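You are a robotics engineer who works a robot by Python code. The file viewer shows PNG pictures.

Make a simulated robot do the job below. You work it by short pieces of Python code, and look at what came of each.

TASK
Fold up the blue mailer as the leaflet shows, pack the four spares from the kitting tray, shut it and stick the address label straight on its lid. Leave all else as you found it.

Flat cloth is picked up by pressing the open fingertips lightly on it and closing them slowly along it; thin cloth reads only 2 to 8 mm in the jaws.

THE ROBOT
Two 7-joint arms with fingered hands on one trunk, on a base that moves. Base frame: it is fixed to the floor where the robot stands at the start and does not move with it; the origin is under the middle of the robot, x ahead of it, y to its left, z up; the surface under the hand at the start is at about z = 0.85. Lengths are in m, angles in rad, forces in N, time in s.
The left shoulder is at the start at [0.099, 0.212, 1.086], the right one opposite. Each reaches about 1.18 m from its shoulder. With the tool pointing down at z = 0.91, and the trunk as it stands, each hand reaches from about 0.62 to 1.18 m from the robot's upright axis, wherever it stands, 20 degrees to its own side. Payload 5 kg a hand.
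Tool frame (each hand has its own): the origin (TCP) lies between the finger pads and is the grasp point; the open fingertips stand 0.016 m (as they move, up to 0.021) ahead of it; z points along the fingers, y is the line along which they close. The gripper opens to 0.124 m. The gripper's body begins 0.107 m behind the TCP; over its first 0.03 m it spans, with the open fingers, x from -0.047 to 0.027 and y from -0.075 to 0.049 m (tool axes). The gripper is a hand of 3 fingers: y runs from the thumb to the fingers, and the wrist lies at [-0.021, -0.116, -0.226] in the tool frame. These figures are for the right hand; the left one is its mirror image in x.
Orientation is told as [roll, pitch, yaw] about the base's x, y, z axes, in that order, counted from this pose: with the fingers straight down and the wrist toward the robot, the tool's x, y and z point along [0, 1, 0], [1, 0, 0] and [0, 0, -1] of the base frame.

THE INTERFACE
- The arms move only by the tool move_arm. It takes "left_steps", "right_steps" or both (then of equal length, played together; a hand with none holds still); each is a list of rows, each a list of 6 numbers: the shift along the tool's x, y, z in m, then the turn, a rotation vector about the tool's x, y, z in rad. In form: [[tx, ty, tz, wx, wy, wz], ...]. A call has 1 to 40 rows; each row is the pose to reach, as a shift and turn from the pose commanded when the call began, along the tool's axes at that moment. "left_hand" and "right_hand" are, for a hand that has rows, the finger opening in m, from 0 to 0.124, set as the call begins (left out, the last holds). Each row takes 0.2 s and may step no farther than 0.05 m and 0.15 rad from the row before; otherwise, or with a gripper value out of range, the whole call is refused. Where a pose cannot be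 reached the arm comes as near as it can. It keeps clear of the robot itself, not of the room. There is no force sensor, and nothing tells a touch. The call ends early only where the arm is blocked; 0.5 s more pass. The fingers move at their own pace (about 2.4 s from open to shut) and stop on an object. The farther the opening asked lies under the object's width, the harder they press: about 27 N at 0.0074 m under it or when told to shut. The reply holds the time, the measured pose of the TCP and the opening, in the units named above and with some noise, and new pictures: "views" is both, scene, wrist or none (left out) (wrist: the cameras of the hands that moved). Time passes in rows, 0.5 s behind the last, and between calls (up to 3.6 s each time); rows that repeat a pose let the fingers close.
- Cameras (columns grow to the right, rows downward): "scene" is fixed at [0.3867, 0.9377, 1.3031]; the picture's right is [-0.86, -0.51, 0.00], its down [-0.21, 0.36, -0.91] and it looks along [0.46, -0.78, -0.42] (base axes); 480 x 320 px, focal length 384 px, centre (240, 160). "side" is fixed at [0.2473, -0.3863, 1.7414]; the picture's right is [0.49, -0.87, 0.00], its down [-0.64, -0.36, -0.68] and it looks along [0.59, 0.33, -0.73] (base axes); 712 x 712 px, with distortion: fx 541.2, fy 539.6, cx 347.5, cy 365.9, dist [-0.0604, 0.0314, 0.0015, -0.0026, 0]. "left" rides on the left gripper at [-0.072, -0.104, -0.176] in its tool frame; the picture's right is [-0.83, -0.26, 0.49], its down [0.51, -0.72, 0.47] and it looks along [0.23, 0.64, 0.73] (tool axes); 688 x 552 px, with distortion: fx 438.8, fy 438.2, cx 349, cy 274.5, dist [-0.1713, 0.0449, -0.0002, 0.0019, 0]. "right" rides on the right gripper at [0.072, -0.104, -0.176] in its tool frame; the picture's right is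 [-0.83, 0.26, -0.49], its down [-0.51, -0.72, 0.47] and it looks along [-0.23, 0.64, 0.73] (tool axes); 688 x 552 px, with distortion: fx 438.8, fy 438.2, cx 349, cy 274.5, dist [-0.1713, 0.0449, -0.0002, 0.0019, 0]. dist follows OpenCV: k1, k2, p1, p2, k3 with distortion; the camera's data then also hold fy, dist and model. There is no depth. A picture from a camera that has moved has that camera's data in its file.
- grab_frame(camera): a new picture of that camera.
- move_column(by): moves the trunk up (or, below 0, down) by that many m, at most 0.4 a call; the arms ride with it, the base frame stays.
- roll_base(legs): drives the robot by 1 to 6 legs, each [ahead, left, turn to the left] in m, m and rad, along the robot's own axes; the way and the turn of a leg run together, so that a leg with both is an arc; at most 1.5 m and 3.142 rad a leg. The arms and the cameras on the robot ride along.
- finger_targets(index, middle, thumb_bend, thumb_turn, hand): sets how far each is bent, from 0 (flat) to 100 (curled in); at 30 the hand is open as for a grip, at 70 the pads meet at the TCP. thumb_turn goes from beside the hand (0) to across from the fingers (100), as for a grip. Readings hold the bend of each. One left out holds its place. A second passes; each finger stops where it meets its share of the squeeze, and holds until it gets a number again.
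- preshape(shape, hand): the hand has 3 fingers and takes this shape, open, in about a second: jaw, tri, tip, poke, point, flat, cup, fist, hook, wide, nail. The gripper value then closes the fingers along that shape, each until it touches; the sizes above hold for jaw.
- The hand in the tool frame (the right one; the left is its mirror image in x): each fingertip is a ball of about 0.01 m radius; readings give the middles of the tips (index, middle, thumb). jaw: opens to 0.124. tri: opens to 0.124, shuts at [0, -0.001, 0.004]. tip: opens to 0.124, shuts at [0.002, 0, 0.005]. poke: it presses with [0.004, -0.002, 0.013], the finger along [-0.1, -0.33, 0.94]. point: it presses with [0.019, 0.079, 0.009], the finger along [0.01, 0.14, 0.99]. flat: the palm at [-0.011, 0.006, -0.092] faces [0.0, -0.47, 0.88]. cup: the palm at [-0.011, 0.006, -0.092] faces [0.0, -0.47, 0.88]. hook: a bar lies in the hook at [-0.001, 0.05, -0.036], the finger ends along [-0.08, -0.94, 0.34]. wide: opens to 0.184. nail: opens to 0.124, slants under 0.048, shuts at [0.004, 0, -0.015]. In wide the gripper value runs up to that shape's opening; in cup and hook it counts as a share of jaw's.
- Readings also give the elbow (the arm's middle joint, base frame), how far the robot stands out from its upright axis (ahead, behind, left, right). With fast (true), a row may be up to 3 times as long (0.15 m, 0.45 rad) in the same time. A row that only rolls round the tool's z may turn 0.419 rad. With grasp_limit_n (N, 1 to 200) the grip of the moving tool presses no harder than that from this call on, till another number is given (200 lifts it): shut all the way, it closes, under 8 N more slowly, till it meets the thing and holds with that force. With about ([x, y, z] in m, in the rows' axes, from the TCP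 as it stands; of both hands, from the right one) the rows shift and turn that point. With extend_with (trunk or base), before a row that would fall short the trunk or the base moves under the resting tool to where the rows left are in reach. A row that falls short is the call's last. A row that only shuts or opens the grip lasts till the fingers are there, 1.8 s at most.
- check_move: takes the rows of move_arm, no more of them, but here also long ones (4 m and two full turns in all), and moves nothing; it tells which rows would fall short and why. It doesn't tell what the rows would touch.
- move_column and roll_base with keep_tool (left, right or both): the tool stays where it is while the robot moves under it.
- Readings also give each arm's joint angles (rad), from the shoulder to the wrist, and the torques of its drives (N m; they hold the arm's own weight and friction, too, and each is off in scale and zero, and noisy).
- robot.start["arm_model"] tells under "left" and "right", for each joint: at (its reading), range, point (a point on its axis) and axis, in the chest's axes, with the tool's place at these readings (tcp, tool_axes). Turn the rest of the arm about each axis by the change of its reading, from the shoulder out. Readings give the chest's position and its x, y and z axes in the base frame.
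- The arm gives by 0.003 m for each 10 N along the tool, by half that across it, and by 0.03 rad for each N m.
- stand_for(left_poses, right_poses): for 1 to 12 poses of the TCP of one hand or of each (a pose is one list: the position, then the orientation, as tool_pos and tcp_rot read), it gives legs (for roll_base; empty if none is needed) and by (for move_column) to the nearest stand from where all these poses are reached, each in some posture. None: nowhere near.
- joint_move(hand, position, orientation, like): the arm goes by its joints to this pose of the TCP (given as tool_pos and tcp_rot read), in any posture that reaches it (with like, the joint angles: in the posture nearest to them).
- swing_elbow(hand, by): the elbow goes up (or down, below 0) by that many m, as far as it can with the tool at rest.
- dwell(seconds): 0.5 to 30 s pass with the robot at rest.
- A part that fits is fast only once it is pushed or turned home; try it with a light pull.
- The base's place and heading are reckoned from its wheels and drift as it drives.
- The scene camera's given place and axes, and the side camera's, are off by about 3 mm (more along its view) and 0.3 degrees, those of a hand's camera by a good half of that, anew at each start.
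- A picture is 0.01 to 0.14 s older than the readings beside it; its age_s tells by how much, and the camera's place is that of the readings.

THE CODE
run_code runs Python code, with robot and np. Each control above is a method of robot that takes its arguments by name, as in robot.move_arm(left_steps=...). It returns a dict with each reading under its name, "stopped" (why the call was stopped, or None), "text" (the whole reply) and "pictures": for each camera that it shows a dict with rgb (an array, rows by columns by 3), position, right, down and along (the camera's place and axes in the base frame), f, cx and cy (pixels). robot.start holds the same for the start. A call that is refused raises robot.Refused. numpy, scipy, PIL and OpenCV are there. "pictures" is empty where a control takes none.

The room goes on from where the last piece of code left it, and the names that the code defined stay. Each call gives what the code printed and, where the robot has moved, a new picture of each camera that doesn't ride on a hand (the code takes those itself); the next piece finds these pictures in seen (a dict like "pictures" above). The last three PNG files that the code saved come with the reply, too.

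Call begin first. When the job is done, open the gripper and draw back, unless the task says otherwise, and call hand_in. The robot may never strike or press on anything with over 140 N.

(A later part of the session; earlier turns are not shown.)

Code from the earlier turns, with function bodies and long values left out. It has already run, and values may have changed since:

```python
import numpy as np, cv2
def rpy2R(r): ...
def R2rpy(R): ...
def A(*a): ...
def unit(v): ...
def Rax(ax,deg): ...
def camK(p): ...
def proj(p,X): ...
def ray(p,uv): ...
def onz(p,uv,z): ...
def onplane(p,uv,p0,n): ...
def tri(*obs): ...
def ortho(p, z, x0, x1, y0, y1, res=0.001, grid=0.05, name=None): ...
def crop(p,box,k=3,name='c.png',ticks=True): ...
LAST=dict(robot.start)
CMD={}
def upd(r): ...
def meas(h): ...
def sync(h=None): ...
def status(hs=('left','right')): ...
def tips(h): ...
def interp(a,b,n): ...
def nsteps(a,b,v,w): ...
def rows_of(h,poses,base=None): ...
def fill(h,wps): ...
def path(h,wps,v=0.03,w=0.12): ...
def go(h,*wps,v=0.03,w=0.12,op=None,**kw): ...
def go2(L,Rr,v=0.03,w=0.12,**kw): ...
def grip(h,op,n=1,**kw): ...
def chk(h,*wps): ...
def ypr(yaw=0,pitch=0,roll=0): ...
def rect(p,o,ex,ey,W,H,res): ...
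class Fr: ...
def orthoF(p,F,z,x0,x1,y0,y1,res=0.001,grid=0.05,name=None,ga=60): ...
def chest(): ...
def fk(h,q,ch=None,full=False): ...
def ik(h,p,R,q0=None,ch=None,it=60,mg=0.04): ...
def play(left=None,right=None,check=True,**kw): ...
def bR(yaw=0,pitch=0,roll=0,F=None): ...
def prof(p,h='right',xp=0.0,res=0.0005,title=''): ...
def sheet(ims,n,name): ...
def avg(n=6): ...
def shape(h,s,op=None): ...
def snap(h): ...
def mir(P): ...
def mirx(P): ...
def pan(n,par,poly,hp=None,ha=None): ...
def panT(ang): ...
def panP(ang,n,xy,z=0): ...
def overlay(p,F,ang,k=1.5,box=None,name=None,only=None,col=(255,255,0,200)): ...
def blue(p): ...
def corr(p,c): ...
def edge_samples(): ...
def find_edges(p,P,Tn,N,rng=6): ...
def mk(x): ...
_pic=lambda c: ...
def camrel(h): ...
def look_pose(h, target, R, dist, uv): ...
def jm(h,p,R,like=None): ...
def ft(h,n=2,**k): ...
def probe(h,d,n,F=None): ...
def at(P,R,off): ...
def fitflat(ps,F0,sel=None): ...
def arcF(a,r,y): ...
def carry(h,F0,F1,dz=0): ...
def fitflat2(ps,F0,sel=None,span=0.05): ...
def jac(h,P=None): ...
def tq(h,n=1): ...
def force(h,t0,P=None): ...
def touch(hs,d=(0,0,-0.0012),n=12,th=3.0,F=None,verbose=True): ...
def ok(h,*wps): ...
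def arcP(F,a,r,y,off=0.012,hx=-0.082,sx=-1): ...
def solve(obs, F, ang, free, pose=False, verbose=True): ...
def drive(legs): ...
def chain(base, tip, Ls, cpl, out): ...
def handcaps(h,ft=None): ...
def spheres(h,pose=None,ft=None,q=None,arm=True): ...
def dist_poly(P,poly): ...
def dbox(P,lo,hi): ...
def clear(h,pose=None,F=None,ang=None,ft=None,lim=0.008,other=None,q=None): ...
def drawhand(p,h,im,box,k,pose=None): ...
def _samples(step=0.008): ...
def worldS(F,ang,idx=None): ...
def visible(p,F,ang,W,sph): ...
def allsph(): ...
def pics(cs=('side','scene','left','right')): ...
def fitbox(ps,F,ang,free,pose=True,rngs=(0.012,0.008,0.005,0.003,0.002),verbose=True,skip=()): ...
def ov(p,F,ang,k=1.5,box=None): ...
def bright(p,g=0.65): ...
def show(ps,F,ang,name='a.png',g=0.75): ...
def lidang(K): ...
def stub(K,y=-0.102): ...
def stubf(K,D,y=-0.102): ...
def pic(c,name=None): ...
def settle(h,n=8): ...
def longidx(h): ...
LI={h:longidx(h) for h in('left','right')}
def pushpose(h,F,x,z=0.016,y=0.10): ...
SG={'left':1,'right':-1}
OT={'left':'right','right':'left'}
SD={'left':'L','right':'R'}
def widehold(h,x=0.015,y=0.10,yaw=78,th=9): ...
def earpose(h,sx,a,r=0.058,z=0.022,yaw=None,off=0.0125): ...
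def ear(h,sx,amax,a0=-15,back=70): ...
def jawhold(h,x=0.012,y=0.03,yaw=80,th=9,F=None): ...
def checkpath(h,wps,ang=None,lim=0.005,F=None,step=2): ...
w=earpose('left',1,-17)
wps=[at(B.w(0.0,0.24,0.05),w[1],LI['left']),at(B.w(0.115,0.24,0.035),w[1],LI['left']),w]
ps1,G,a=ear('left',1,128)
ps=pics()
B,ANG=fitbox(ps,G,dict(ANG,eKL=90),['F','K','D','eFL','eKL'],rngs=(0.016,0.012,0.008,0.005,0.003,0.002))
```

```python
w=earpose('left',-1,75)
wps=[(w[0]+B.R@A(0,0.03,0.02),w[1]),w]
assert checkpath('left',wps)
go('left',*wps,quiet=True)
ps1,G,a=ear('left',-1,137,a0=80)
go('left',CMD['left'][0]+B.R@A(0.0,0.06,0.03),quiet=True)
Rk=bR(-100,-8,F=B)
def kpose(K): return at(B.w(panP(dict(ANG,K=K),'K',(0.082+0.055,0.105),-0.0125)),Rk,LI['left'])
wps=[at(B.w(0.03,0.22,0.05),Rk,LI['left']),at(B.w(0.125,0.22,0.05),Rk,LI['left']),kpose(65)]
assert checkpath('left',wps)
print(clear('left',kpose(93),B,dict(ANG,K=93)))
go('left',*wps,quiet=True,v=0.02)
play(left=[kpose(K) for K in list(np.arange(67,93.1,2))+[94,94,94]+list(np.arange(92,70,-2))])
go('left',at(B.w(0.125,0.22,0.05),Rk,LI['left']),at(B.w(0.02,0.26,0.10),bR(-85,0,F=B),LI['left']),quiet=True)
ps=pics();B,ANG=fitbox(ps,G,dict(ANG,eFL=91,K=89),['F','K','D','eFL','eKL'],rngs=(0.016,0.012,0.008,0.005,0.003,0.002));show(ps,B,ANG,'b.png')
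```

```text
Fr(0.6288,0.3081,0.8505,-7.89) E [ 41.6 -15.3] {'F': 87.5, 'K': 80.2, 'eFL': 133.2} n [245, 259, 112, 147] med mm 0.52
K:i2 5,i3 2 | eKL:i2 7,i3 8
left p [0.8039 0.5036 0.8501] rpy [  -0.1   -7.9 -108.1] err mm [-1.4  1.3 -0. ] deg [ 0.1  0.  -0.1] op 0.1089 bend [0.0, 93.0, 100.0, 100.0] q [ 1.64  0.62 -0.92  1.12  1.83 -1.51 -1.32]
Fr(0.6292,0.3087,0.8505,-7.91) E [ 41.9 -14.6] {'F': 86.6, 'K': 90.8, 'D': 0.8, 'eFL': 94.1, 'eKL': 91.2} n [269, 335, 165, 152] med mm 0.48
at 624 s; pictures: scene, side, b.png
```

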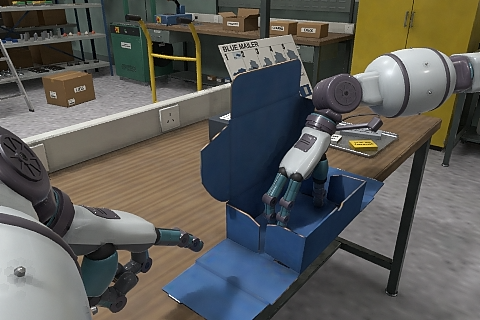

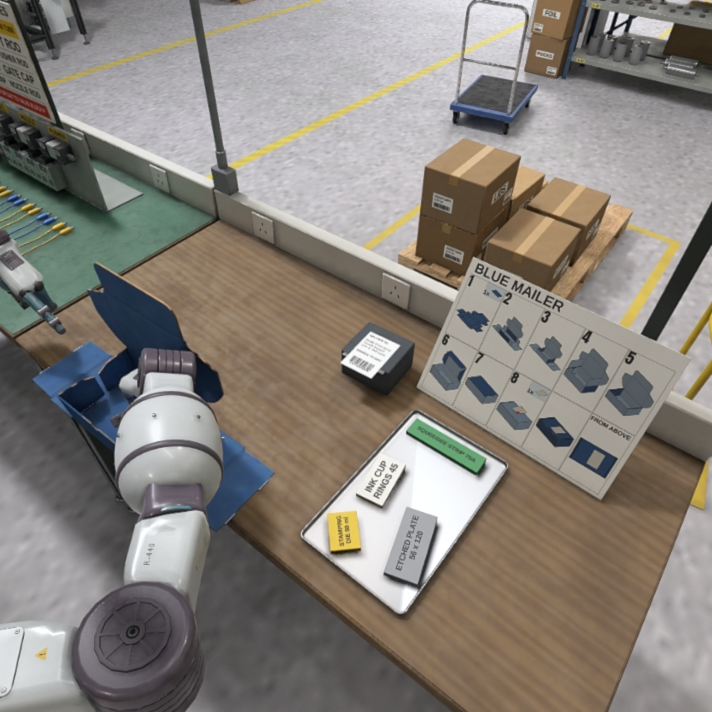

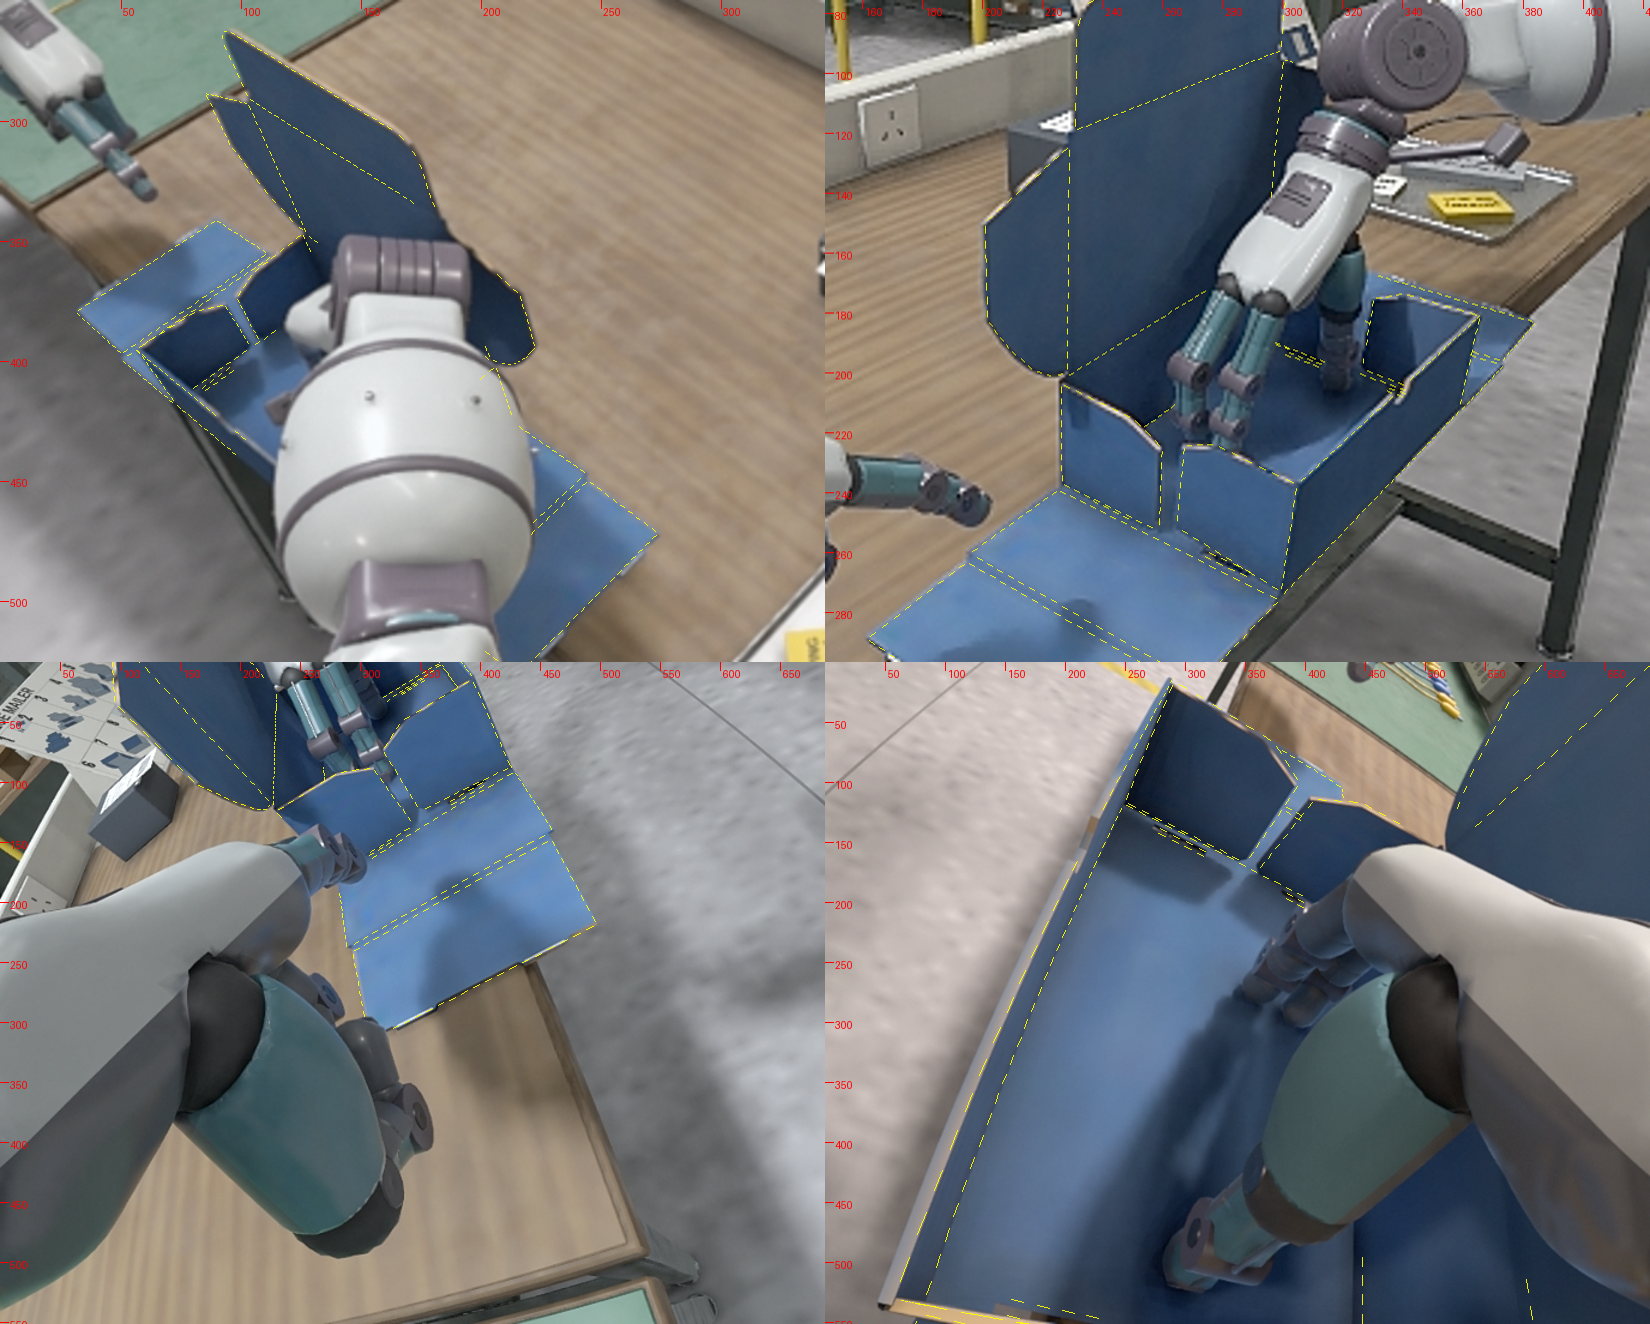

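```python
Rw=bR(-65,-10,F=B)
wps=[at(B.w(0.04,0.20,0.16),Rw,LI['left']),at(B.w(0.055,0.135,0.16),Rw,LI['left'])]
assert checkpath('left',wps)
go('left',*wps,quiet=True)
go('left',at(B.w(0.080,0.135,0.16),Rw,LI['left']),v=0.002,quiet=True)
go('left',at(B.w(0.05,0.135,0.16),Rw,LI['left']),v=0.003,quiet=True)
go('left',at(B.w(0.0,0.25,0.16),bR(-85,-5,F=B),LI['left']),quiet=True)
go('right',CMD['right'][0]+A(0,0,0.02),quiet=True)
grip('right',0.05,n=8,quiet=True);settle('right')
f=np.array(LAST['right_fingertips']);mid=(f[:2].mean(0)+f[2])/2
w=at(B.w(0.012,-0.055,0.018),bR(80,0,F=B),mid);print(clear('right',w,B,ANG,lim=0.012))
go('right',(w[0]+A(0,0,0.012),w[1]),w,v=0.01,quiet=True);touch(['right'],d=(0,0,-0.0015),th=10,F=B,verbose=False)
def stubshape(h):
    shape(h,'nail',0.046);settle(h);upd(robot.finger_targets(hand=h,index=0,middle=0));upd(robot.dwell(seconds=3));settle(h);print(h,LAST[h+'_fingertips'],LAST[h+'_bend'])
    return np.array(LAST[h+'_fingertips'][2])
go('left',CMD['left'][0]+B.R@A(-0.03,0.03,0.02),quiet=True)
THs={'left':stubshape('left')}
ps=pics();B,ANG=fitbox(ps,B,dict(ANG,K=87),['F','K','D','eFL','eKL','wL']);show(ps,B,ANG,'b.png')
```

```text
table:i3 8,m3 7,t3 8 | base:i3 6,m3 5,t3 6 | eKR:t1b 11,t2 7,t3 8 | eFR:t1b 8,t2 8,t3 10 | wR:wrist 9
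right touch tips [[9.1, -18.8, 14.9], [33.7, -20.6, 14.3], [4.9, -87.5, 15.3]]
left [[-0.0158, 0.1183, -0.0298], [0.015, 0.1307, -0.0245], [-0.0037, -0.0341, -0.0175]] [0.0, 0.0, 37.0, 100.0]
Fr(0.6291,0.3086,0.8505,-7.96) E [ 41.9 -14.8] {'F': 86.0, 'K': 86.0, 'D': 1.8, 'eFL': 92.9, 'eKL': 91.3, 'wL': 1.5} n [283, 347, 273, 183] med mm 0.46
at 656 s; pictures: scene, side, b.png
```

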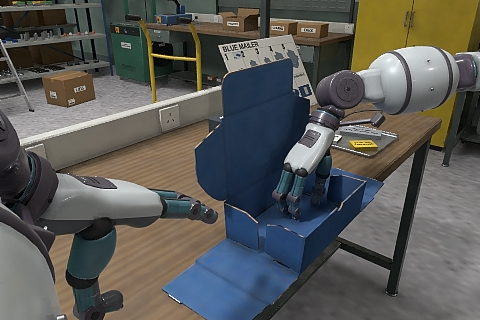

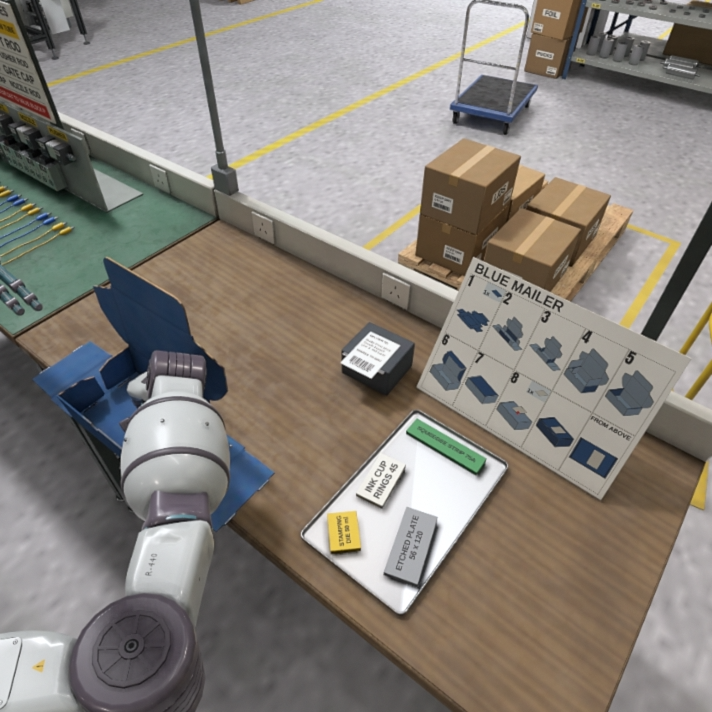

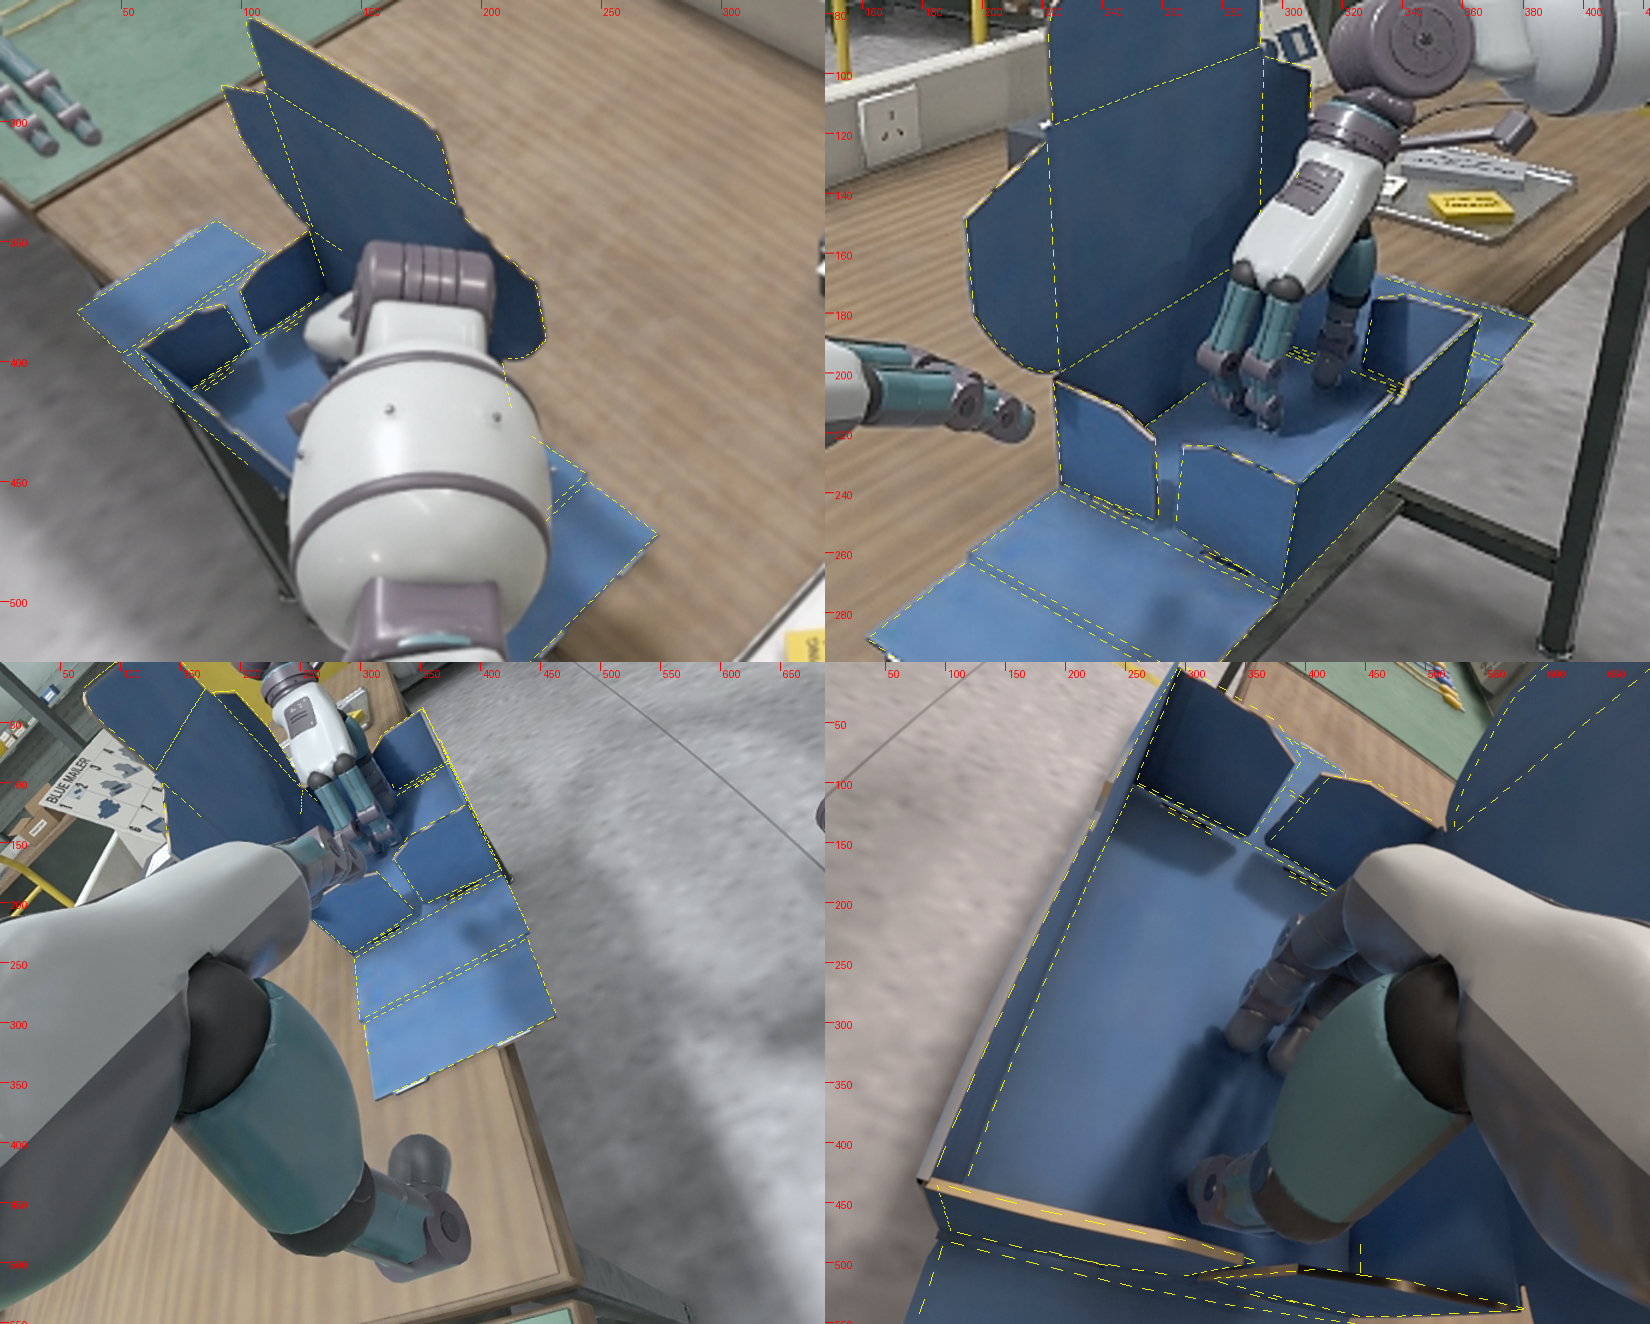

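```python
ANG['wL']=0
def sideang(h,S,TI): return dict(ANG,**{'S'+SD[h]:S,'T'+SD[h]:TI/2,'I'+SD[h]:TI/2})
def sstub(h,S,TI,x=-0.064,r=0.281,off=0.0125,yaw=78,pitch=-32):
    return at(B.w(panP(sideang(h,S,TI),'I'+SD[h],(x,SG[h]*r),-off)),bR(-SG[h]*yaw,pitch,F=B),THs[h])
h='left'
w0=sstub(h,0,0,r=0.322,off=0.022);w1=sstub(h,0,0,off=0.022)
wps=[(w0[0]+B.R@A(-0.01,0,0.11),w0[1]),w0,w1]
print(checkpath(h,wps),ok(h,*wps))
osp=spheres('right')
for S in (0,20,45,70,90): print(S,clear(h,sstub(h,S,min(S*0.4,10)),B,sideang(h,S,min(S*0.4,10)),other=osp,lim=0.01))
```

```text
True OK
0 IL:t2 7,t3 -0
20 IL:t3 -0
45 IL:t3 0
70 IL:t3 0
90 IL:t3 -0
at 656 s; pictures: scene, side
```

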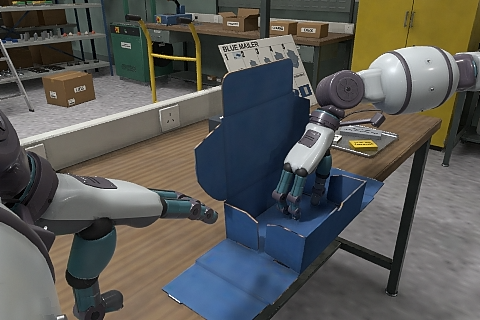

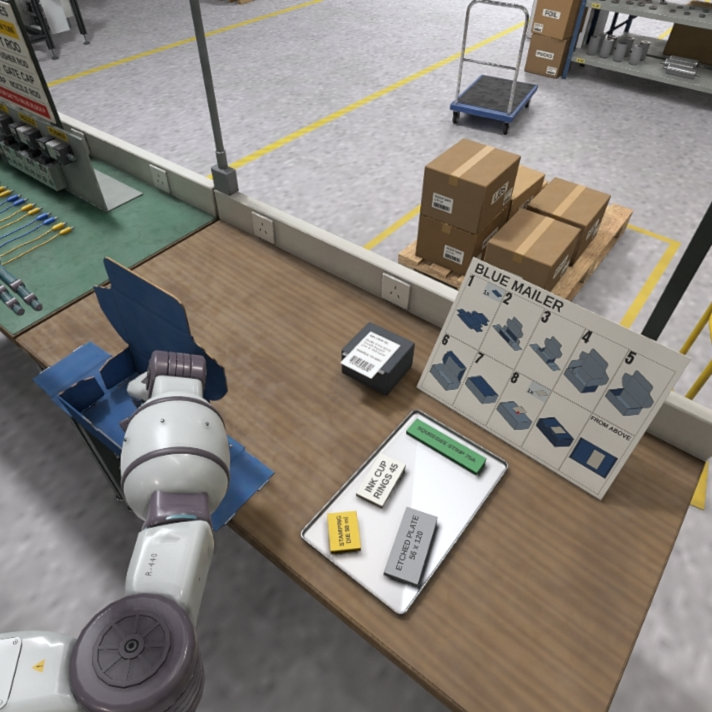

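```python
go(h,*wps,v=0.02)
play(left=[sstub(h,S,min(S*0.4,10)) for S in np.arange(0,60.1,2.5)])
ps=pics();G,a=fitbox(ps,B,sideang(h,60,10),['F','K','D','eFL','eKL','SL','IL']);show(ps,G,a,'b.png')
```

```text
left p [0.6091 0.559  0.8333] rpy [ -0.1 -32.  -86.1] err mm [-1.9  1.1 -0.4] deg [-0.   0.1 -0.2] op 0.1385 bend [0.0, 0.0, 37.0, 100.0] q [ 1.06  1.16 -0.76  1.86  2.31 -0.79 -1.31]
left p [0.6008 0.4841 0.9902] rpy [ -0.1 -32.  -86.1] err mm [0.2 1.1 1.2] deg [-0.   0.1 -0.2] op 0.1388 bend [0.0, 0.0, 37.0, 100.0] q [ 1.37  1.14 -0.81  2.02  2.12 -0.78 -0.84]
Fr(0.6286,0.3075,0.8505,-7.88) E [ 41.6 -15.9] {'F': 86.2, 'K': 87.8, 'D': -0.6, 'eFL': 99.2, 'eKL': 92.9, 'SL': 57.3, 'IL': 7.6} n [272, 216, 176, 201] med mm 0.37
at 665 s; pictures: scene, side, b.png
```

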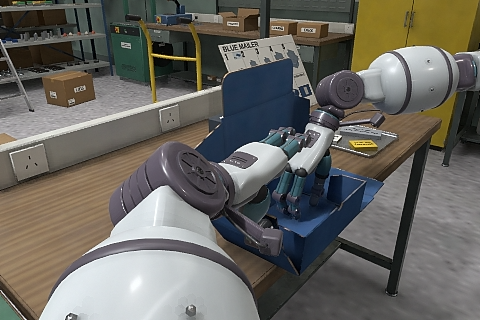

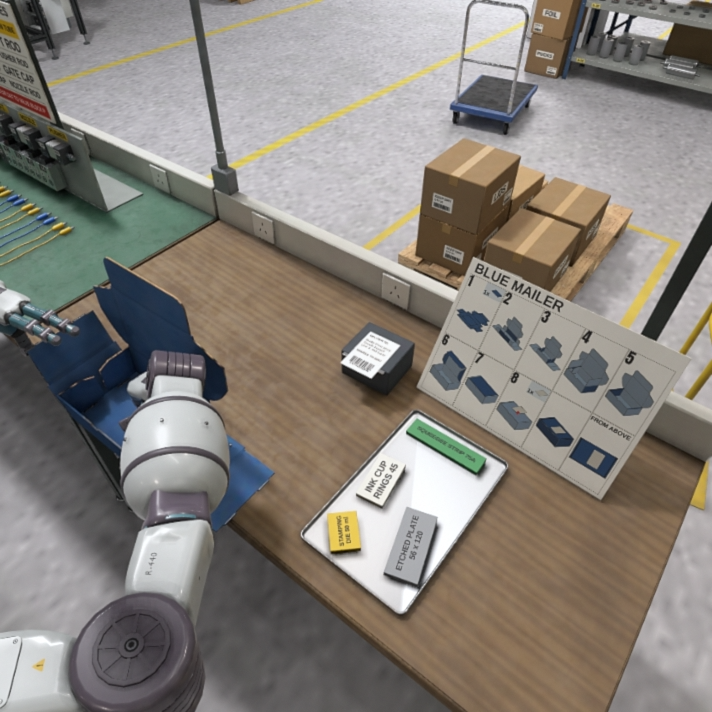

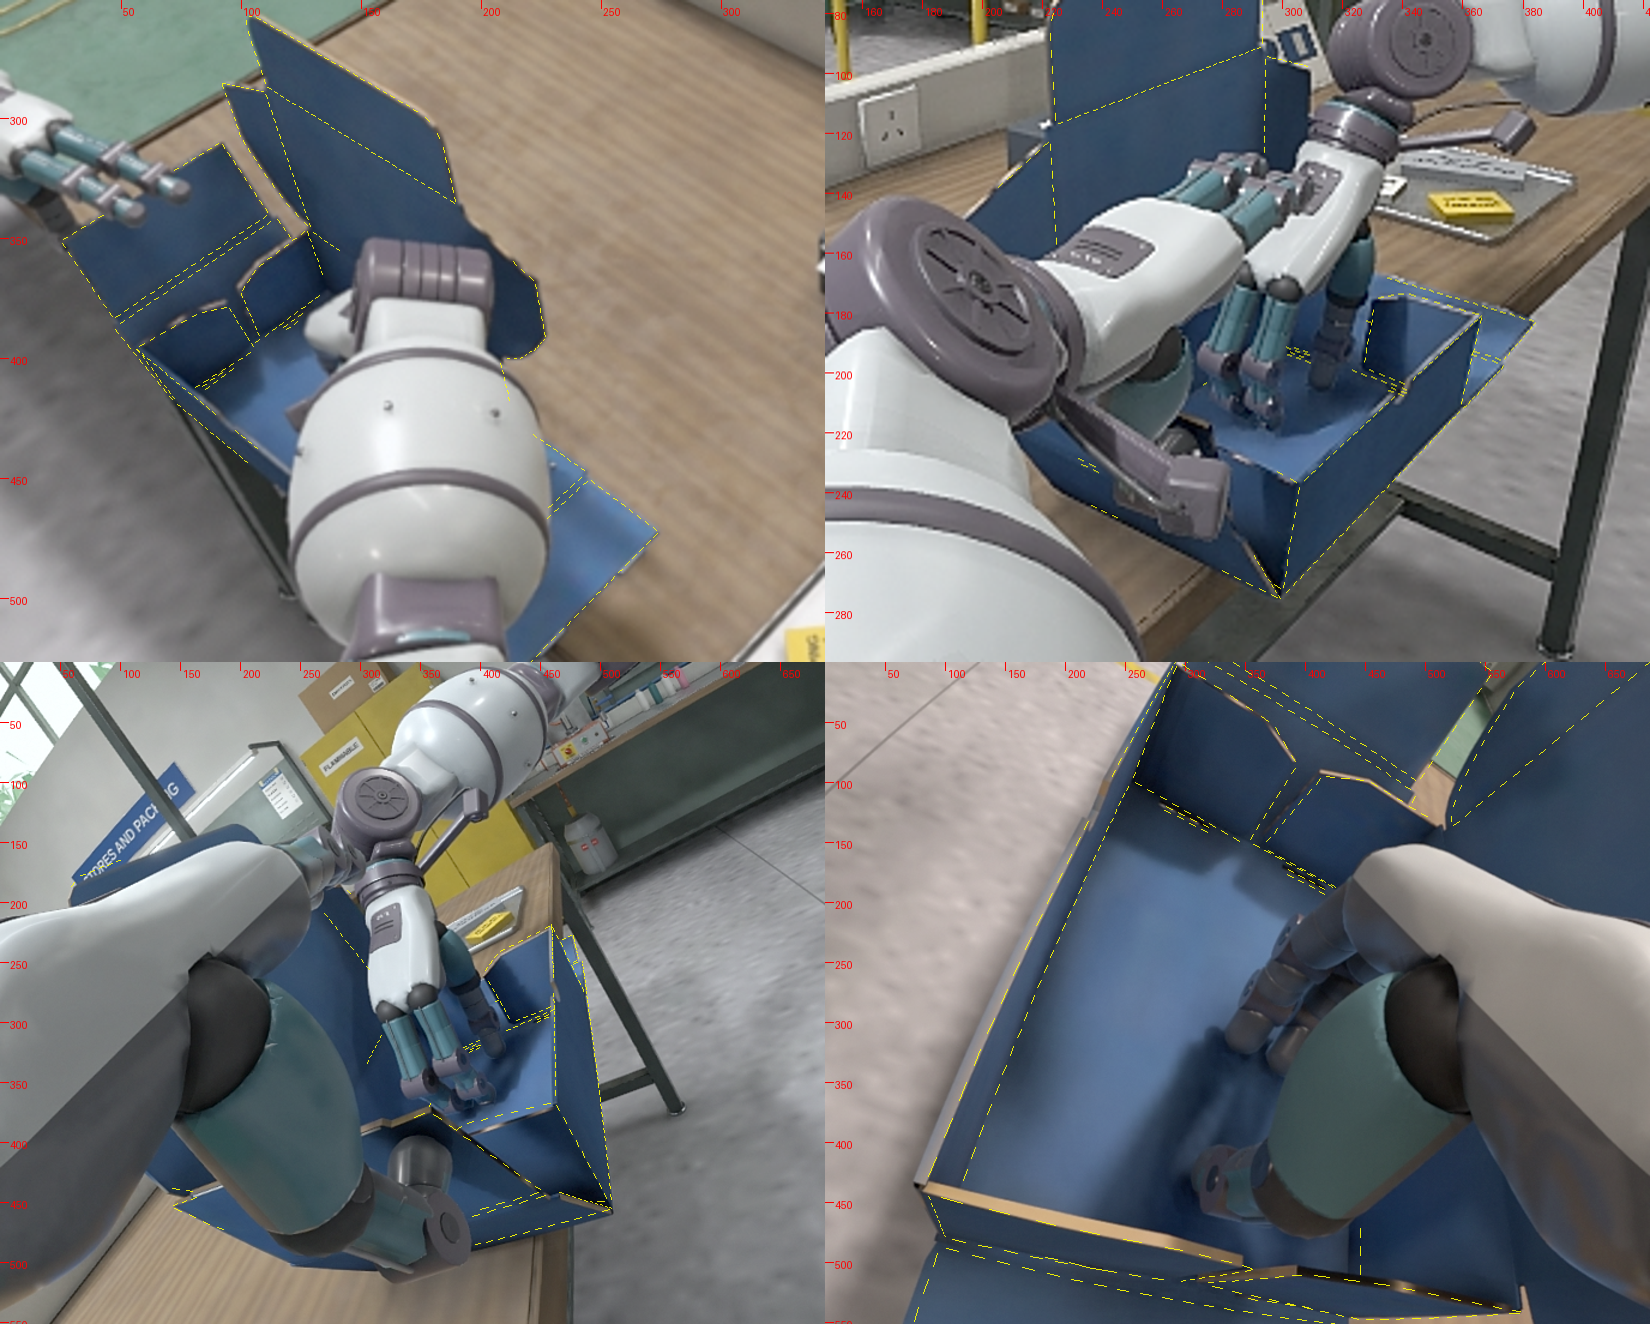

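```python
ANG.update(F=86,K=87,D=0.5,eFL=93,eKL=92)
for TI in (10,30,50,70,90): print(TI,clear(h,sstub(h,90,TI,yaw=90),B,sideang(h,90,TI),other=osp,lim=0.02))
play(left=[sstub(h,S,10,yaw=78+12*(S-60)/30) for S in np.arange(62.5,90.1,2.5)]+[sstub(h,90,TI,yaw=90) for TI in np.arange(14,30.1,4)])
ps=pics();G,a=fitbox(ps,B,sideang(h,90,25),['F','K','D','SL','IL']);show(ps,G,a,'b.png')
```

```text
10 IL:t3 -0
30 IL:t2 20,t3 -0
50 IL:t2 12,t3 -0
70 IL:t2 3,t3 0
90 F:t2 14,t3 15 | IL:t2 -7,t3 -5
left p [0.5776 0.3834 1.0063] rpy [  0.1 -32.  -97.8] err mm [-1.   0.9  0.3] deg [ 0.  -0.1  0.2] op 0.1392 bend [0.0, 0.0, 37.0, 100.0] q [ 1.5   0.91 -0.89  1.96  2.06 -0.9  -0.8 ]
Fr(0.6282,0.3073,0.8505,-7.83) E [ 41.1 -16.2] {'F': 87.4, 'K': 86.4, 'D': 1.3, 'SL': 90.4, 'IL': 17.9} n [269, 173, 135, 204] med mm 0.43
at 669 s; pictures: scene, side, b.png
```

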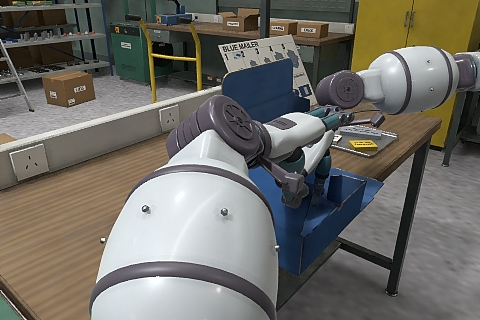

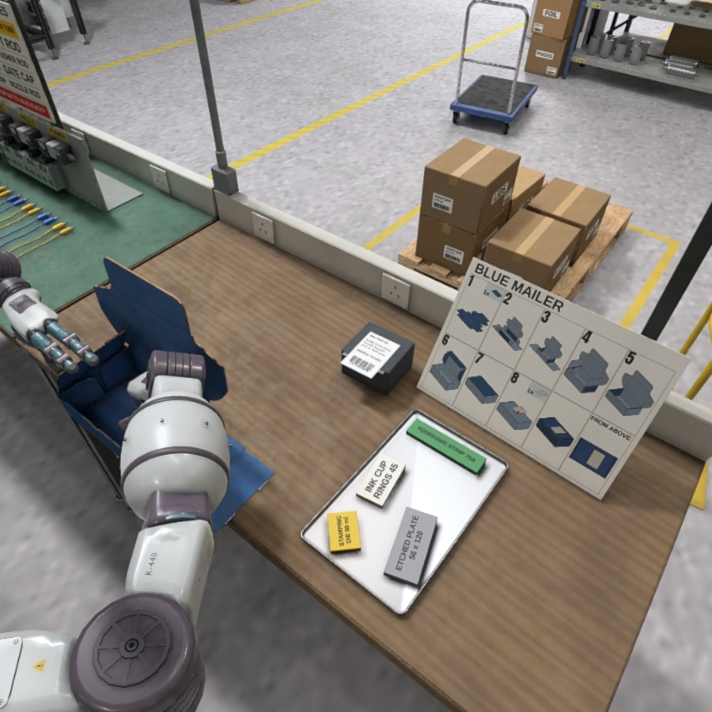

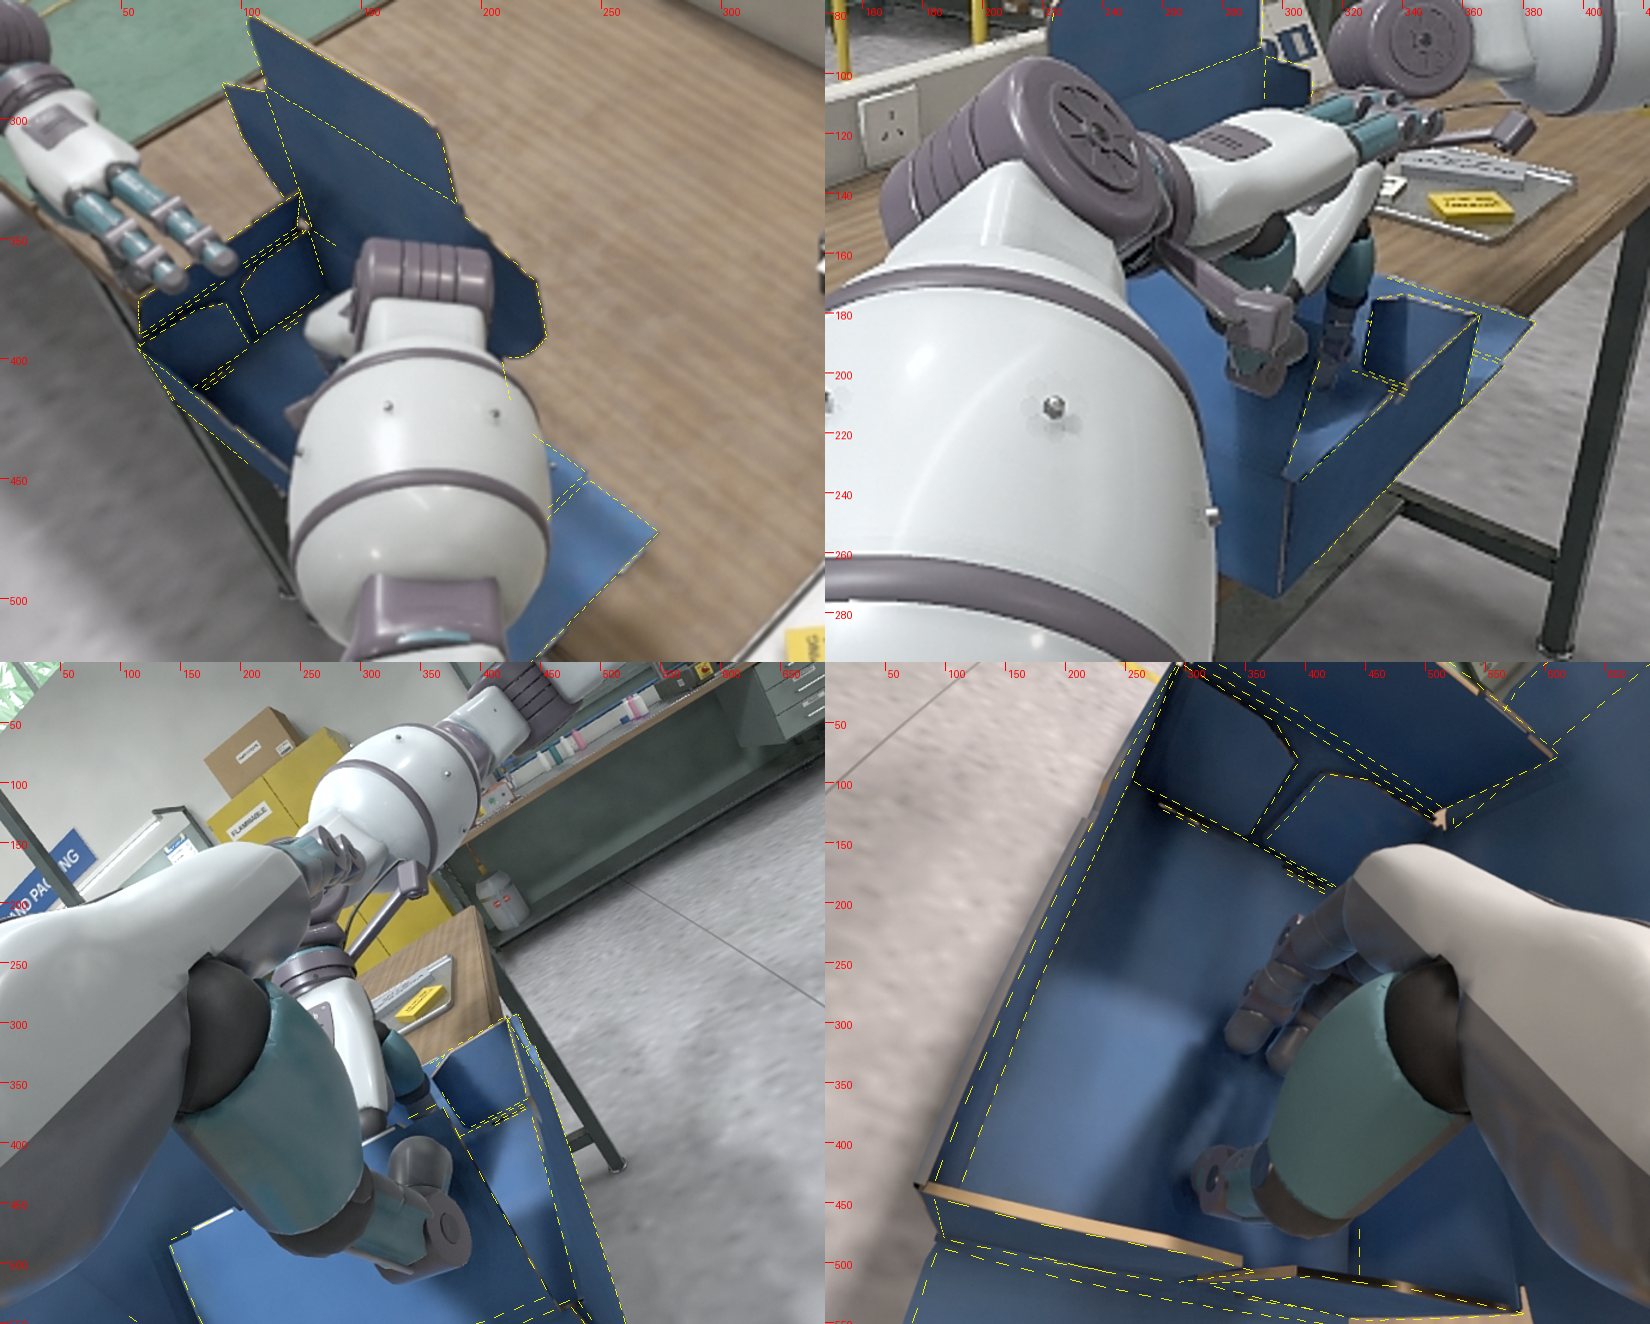

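```python
play(left=[sstub(h,90,TI,yaw=90) for TI in np.arange(34,78.1,4)])
ps=pics();G,a=fitbox(ps,B,sideang(h,90,80),['F','K','D','SL','IL']);show(ps,G,a,'a.png')
back=[sstub(h,90,TI,yaw=90) for TI in np.arange(74,49,-4)]+[sstub(h,S,50,yaw=90) for S in np.arange(87,47,-3)]
play(left=back)
go(h,CMD[h][0]+B.R@A(-0.01,0.05,0.03),v=0.01)
ps=pics()
best=None
G,a=fitbox(ps,B,sideang(h,62,50),['SL','IL'],pose=False,rngs=(0.025,0.02,0.015,0.008,0.005,0.003));show(ps,G,a,'b.png')
```

```text
left p [0.572  0.3411 0.9697] rpy [  0.2 -31.8 -97.7] err mm [-0.8  0.2  2.1] deg [ 0.2 -0.2  0.3] op 0.1391 bend [0.0, 0.0, 37.0, 100.0] q [ 1.49  0.84 -0.95  1.95  1.98 -0.84 -0.78]
Fr(0.6278,0.3075,0.8505,-7.75) E [ 40.7 -16.1] {'F': 87.6, 'K': 86.5, 'D': 0.9, 'SL': 91.5, 'IL': 35.1} n [225, 163, 129, 219] med mm 0.47
left p [0.59   0.4662 0.9888] rpy [  0.2 -32.1 -97.8] err mm [-0.1  1.5  0.1] deg [-0.2 -0.2  0.3] op 0.1382 bend [0.0, 0.0, 37.0, 100.0] q [ 1.4   1.03 -0.81  1.94  2.21 -0.97 -0.98]
left p [0.5862 0.5178 1.0186] rpy [  0.2 -32.1 -97.8] err mm [-0.9  2.2 -0.1] deg [-0.2 -0.2  0.3] op 0.1382 bend [0.0, 0.0, 37.0, 100.0] q [ 1.39  1.13 -0.75  1.94  2.31 -1.03 -1.02]
Fr(0.6291,0.3086,0.8505,-7.96) E [ 41.9 -14.8] {'SL': 65.1, 'IL': 12.5} n [304, 252, 177, 240] med mm 0.58
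at 678 s; pictures: scene, side, a.png, b.png
```

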